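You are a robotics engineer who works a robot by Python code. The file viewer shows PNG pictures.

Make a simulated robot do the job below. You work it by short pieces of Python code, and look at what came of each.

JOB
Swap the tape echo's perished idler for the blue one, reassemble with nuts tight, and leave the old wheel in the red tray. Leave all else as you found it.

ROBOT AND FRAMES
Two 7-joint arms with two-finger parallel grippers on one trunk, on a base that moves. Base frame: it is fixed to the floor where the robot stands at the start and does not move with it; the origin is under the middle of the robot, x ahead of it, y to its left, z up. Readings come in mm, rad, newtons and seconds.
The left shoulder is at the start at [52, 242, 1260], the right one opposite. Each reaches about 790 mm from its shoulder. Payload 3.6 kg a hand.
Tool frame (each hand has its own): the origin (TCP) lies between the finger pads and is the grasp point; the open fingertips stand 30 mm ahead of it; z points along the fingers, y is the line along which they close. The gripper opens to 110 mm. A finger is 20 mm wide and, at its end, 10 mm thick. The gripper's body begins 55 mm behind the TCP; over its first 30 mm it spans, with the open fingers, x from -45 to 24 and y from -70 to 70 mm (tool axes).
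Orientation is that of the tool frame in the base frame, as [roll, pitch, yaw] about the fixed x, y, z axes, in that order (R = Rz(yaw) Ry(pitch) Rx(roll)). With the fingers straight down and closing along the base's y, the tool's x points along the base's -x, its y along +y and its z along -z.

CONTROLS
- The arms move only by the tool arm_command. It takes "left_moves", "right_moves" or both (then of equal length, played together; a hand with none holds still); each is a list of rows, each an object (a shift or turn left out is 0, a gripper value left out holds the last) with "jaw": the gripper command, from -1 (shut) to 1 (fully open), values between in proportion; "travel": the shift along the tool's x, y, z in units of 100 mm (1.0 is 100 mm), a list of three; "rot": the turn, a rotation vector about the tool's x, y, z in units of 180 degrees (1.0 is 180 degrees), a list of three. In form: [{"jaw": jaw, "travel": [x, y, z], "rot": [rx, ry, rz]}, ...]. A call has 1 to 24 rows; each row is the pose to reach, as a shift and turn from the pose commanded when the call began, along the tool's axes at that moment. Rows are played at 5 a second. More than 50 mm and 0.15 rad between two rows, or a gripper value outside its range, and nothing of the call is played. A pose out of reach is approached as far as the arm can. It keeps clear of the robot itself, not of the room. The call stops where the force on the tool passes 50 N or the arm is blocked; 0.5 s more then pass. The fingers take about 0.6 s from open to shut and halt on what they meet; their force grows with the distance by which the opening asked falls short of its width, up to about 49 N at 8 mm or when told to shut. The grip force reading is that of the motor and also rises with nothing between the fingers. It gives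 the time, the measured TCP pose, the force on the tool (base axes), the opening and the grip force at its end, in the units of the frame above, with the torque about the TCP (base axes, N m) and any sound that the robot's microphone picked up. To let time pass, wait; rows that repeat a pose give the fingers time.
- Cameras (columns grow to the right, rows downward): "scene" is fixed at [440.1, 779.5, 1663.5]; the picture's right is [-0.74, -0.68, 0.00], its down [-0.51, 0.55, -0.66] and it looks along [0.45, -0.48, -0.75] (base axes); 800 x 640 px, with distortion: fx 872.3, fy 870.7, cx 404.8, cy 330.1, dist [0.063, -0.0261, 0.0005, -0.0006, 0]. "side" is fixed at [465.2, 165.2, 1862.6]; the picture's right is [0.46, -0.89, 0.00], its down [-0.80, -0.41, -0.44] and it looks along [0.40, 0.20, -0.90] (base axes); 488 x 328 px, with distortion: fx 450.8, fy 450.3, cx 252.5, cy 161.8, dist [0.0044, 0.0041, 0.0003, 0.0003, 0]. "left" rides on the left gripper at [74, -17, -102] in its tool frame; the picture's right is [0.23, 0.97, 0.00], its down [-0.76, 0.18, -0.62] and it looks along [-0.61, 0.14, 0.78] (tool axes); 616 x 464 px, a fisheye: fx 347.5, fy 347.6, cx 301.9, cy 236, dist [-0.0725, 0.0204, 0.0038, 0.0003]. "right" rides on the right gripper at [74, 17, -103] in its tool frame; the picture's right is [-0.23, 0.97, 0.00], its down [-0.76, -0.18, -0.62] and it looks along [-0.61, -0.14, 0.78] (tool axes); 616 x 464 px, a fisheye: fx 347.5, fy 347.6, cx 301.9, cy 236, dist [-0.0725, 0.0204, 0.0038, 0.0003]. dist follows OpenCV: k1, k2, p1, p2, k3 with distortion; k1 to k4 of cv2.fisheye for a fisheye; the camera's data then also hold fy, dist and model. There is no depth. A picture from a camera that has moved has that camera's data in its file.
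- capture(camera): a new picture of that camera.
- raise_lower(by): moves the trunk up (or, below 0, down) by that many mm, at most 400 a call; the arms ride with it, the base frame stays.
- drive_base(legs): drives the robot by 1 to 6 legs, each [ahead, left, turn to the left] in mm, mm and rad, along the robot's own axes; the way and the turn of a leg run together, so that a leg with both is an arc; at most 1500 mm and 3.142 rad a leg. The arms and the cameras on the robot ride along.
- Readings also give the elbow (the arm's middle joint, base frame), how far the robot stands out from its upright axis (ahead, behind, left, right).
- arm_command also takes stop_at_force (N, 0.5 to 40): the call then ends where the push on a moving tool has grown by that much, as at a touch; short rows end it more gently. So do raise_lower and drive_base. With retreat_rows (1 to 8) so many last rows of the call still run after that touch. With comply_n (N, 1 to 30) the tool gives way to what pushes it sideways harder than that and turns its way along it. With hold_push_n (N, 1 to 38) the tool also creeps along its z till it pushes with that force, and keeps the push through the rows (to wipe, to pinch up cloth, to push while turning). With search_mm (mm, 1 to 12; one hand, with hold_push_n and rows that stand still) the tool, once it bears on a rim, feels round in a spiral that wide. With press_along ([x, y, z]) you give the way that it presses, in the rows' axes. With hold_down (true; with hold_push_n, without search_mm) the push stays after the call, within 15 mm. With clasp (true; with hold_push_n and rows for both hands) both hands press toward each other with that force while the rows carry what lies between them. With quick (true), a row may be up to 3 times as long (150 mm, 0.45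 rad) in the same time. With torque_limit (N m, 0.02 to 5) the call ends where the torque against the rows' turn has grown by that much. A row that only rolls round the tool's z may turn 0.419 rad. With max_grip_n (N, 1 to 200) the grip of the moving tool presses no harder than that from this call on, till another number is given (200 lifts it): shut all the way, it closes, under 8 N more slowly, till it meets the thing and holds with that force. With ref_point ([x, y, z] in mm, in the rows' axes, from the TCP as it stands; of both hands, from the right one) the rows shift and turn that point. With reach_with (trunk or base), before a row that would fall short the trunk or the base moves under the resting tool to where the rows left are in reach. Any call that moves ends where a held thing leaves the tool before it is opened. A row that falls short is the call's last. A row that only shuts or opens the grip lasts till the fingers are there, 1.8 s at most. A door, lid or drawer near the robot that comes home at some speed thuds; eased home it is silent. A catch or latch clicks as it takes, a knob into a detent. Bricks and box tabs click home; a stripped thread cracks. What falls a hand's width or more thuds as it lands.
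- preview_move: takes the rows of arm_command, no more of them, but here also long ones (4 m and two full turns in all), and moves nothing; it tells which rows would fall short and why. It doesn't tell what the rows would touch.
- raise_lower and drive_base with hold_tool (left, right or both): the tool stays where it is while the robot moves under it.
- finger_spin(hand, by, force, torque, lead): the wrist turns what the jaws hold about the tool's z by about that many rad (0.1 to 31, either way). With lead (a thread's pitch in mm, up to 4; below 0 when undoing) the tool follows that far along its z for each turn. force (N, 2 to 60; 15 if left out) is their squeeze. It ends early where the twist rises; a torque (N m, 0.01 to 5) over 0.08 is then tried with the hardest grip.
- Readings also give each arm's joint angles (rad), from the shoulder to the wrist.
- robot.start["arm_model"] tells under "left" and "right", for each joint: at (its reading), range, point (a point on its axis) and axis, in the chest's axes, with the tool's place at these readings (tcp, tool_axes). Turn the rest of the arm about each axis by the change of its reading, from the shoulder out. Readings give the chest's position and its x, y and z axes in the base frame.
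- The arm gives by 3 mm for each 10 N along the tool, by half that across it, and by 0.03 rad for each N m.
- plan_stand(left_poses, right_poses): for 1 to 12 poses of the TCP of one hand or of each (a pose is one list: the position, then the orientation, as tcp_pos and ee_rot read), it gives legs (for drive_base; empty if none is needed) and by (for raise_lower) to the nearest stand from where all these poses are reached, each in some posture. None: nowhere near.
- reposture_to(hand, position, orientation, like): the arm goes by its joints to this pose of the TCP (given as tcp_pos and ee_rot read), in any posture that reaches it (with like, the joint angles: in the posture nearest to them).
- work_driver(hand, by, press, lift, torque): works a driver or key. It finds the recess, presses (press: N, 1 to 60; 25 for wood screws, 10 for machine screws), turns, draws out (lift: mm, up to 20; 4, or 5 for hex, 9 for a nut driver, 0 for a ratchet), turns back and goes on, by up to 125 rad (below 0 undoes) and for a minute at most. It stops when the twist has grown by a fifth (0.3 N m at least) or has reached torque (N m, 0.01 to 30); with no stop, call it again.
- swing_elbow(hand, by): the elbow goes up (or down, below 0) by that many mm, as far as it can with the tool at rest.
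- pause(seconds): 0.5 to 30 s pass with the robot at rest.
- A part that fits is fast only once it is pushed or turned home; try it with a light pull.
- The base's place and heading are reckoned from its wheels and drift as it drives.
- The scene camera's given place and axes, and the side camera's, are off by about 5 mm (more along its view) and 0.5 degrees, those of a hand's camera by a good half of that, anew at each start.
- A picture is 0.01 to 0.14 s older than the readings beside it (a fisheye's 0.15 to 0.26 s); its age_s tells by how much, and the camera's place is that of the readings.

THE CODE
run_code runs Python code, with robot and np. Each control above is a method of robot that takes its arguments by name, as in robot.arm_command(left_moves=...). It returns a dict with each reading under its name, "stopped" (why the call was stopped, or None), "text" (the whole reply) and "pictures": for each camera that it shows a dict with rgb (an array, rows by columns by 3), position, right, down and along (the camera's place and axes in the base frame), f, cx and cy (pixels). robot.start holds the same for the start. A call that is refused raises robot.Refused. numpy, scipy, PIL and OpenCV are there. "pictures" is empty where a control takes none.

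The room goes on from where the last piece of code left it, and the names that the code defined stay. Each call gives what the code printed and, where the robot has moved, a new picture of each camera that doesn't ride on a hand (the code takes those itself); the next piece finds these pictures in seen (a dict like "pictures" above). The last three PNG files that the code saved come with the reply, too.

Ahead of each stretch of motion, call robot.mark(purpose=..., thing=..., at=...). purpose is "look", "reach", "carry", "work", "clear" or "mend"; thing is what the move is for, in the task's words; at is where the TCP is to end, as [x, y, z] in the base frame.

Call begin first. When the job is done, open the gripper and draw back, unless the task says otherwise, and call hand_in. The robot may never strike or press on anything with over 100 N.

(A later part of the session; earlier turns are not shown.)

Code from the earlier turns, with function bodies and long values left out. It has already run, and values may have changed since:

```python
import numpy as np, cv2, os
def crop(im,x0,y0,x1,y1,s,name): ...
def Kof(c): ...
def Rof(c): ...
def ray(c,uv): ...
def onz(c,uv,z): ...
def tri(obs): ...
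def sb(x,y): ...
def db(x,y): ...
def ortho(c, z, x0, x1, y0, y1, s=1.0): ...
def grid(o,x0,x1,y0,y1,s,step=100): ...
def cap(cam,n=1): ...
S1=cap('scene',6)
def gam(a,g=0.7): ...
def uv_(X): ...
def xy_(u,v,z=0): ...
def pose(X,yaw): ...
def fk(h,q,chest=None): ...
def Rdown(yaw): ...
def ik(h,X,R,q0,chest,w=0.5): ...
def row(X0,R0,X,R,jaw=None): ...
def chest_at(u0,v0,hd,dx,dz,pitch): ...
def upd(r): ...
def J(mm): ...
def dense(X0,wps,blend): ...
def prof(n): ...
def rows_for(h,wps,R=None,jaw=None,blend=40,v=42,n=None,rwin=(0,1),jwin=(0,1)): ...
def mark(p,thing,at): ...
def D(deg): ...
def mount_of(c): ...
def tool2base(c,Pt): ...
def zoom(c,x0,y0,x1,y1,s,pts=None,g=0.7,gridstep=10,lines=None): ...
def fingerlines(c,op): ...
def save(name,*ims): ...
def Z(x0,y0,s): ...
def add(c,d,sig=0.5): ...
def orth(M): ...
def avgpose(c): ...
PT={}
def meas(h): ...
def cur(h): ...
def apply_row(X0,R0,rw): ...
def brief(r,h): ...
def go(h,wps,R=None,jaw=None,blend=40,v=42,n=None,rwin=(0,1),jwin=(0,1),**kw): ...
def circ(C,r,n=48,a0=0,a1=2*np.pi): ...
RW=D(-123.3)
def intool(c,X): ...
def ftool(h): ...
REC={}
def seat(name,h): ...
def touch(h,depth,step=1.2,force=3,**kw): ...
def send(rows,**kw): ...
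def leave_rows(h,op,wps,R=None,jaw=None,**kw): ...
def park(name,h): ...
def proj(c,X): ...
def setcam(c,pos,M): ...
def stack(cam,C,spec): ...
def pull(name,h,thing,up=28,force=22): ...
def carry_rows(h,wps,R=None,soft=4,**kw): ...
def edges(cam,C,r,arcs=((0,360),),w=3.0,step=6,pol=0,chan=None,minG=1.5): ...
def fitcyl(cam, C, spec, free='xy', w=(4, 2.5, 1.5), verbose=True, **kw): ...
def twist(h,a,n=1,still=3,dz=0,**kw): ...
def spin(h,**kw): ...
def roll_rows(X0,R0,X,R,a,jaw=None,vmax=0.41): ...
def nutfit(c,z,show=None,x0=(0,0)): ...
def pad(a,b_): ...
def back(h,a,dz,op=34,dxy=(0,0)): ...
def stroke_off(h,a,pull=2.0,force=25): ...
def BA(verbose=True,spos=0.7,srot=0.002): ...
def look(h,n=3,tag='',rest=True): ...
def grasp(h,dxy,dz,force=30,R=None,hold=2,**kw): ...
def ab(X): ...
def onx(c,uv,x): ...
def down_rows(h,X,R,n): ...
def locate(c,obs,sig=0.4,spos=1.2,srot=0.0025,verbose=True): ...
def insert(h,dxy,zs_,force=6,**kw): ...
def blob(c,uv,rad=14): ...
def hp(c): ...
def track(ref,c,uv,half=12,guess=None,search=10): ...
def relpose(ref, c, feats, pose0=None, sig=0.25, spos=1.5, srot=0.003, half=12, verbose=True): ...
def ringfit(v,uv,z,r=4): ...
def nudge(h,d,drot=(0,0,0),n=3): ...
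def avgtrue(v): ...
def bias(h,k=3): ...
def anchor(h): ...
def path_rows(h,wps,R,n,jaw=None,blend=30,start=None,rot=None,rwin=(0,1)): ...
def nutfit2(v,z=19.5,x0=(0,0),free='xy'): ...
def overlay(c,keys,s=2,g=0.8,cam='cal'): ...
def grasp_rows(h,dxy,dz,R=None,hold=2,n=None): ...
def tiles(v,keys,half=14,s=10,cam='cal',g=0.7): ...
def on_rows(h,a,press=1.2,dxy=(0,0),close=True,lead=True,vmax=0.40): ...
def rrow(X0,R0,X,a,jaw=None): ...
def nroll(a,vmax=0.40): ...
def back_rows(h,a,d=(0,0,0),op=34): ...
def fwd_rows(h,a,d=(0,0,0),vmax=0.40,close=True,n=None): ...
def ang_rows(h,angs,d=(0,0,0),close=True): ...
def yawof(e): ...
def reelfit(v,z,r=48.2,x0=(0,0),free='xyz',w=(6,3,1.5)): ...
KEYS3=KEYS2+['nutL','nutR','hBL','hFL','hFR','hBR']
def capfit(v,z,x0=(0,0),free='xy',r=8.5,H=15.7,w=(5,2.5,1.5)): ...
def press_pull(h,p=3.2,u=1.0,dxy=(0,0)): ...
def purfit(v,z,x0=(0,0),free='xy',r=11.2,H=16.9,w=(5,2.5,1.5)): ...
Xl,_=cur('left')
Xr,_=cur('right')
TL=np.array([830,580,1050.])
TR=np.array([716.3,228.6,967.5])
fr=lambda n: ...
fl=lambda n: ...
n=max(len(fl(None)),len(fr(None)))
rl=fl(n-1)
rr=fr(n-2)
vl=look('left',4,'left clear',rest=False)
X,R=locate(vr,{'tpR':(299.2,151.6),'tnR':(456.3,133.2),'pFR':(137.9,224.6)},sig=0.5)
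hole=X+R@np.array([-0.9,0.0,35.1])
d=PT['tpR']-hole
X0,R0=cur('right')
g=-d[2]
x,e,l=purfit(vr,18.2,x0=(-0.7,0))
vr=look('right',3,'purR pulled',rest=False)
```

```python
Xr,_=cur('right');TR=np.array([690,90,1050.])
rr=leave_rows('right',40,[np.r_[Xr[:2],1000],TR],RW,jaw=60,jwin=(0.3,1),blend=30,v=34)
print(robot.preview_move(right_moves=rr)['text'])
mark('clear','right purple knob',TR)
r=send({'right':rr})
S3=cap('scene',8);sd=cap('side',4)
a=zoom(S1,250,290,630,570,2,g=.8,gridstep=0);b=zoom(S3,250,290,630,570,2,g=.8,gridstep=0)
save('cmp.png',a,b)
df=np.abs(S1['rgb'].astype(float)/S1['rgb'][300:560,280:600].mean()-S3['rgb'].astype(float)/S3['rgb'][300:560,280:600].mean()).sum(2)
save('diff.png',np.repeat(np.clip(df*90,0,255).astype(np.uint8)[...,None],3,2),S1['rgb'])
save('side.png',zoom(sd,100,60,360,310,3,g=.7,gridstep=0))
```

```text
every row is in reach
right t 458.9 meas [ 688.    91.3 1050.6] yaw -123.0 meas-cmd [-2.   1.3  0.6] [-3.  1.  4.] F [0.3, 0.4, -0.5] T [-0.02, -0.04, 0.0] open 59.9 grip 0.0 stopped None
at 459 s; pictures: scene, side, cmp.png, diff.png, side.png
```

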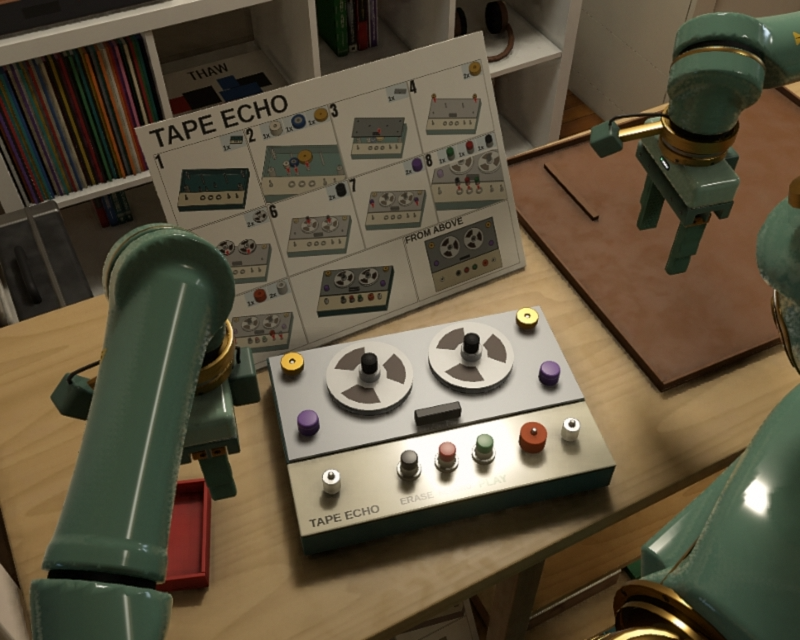

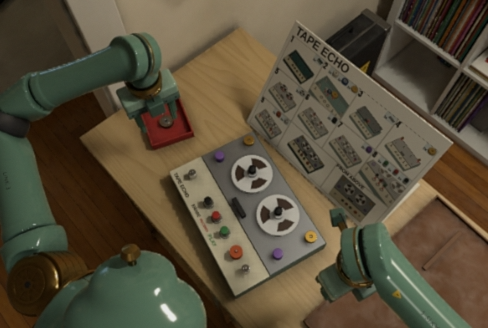

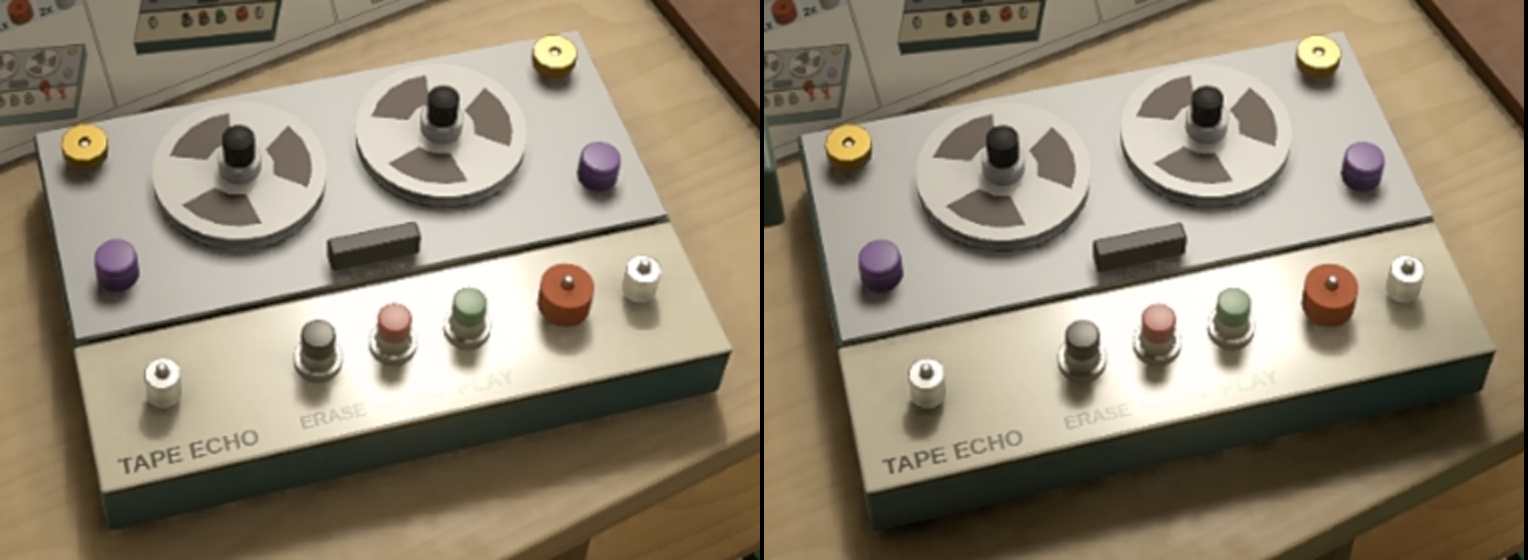

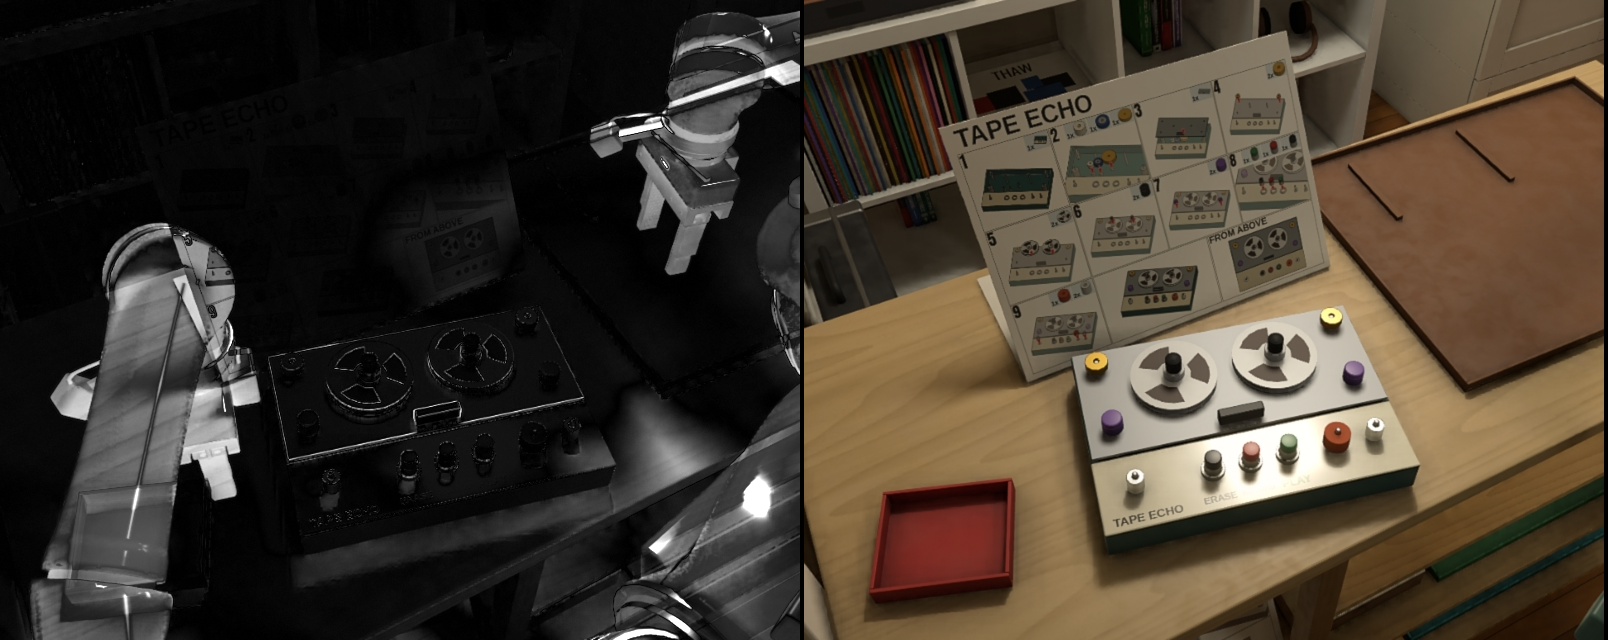

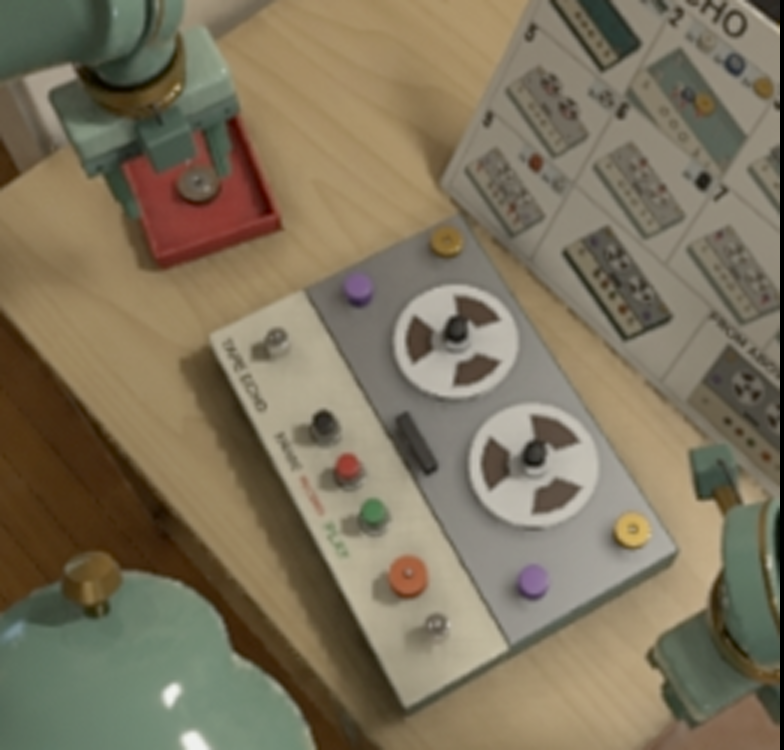

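Request:
hand_in()

```text
Handed in.
```

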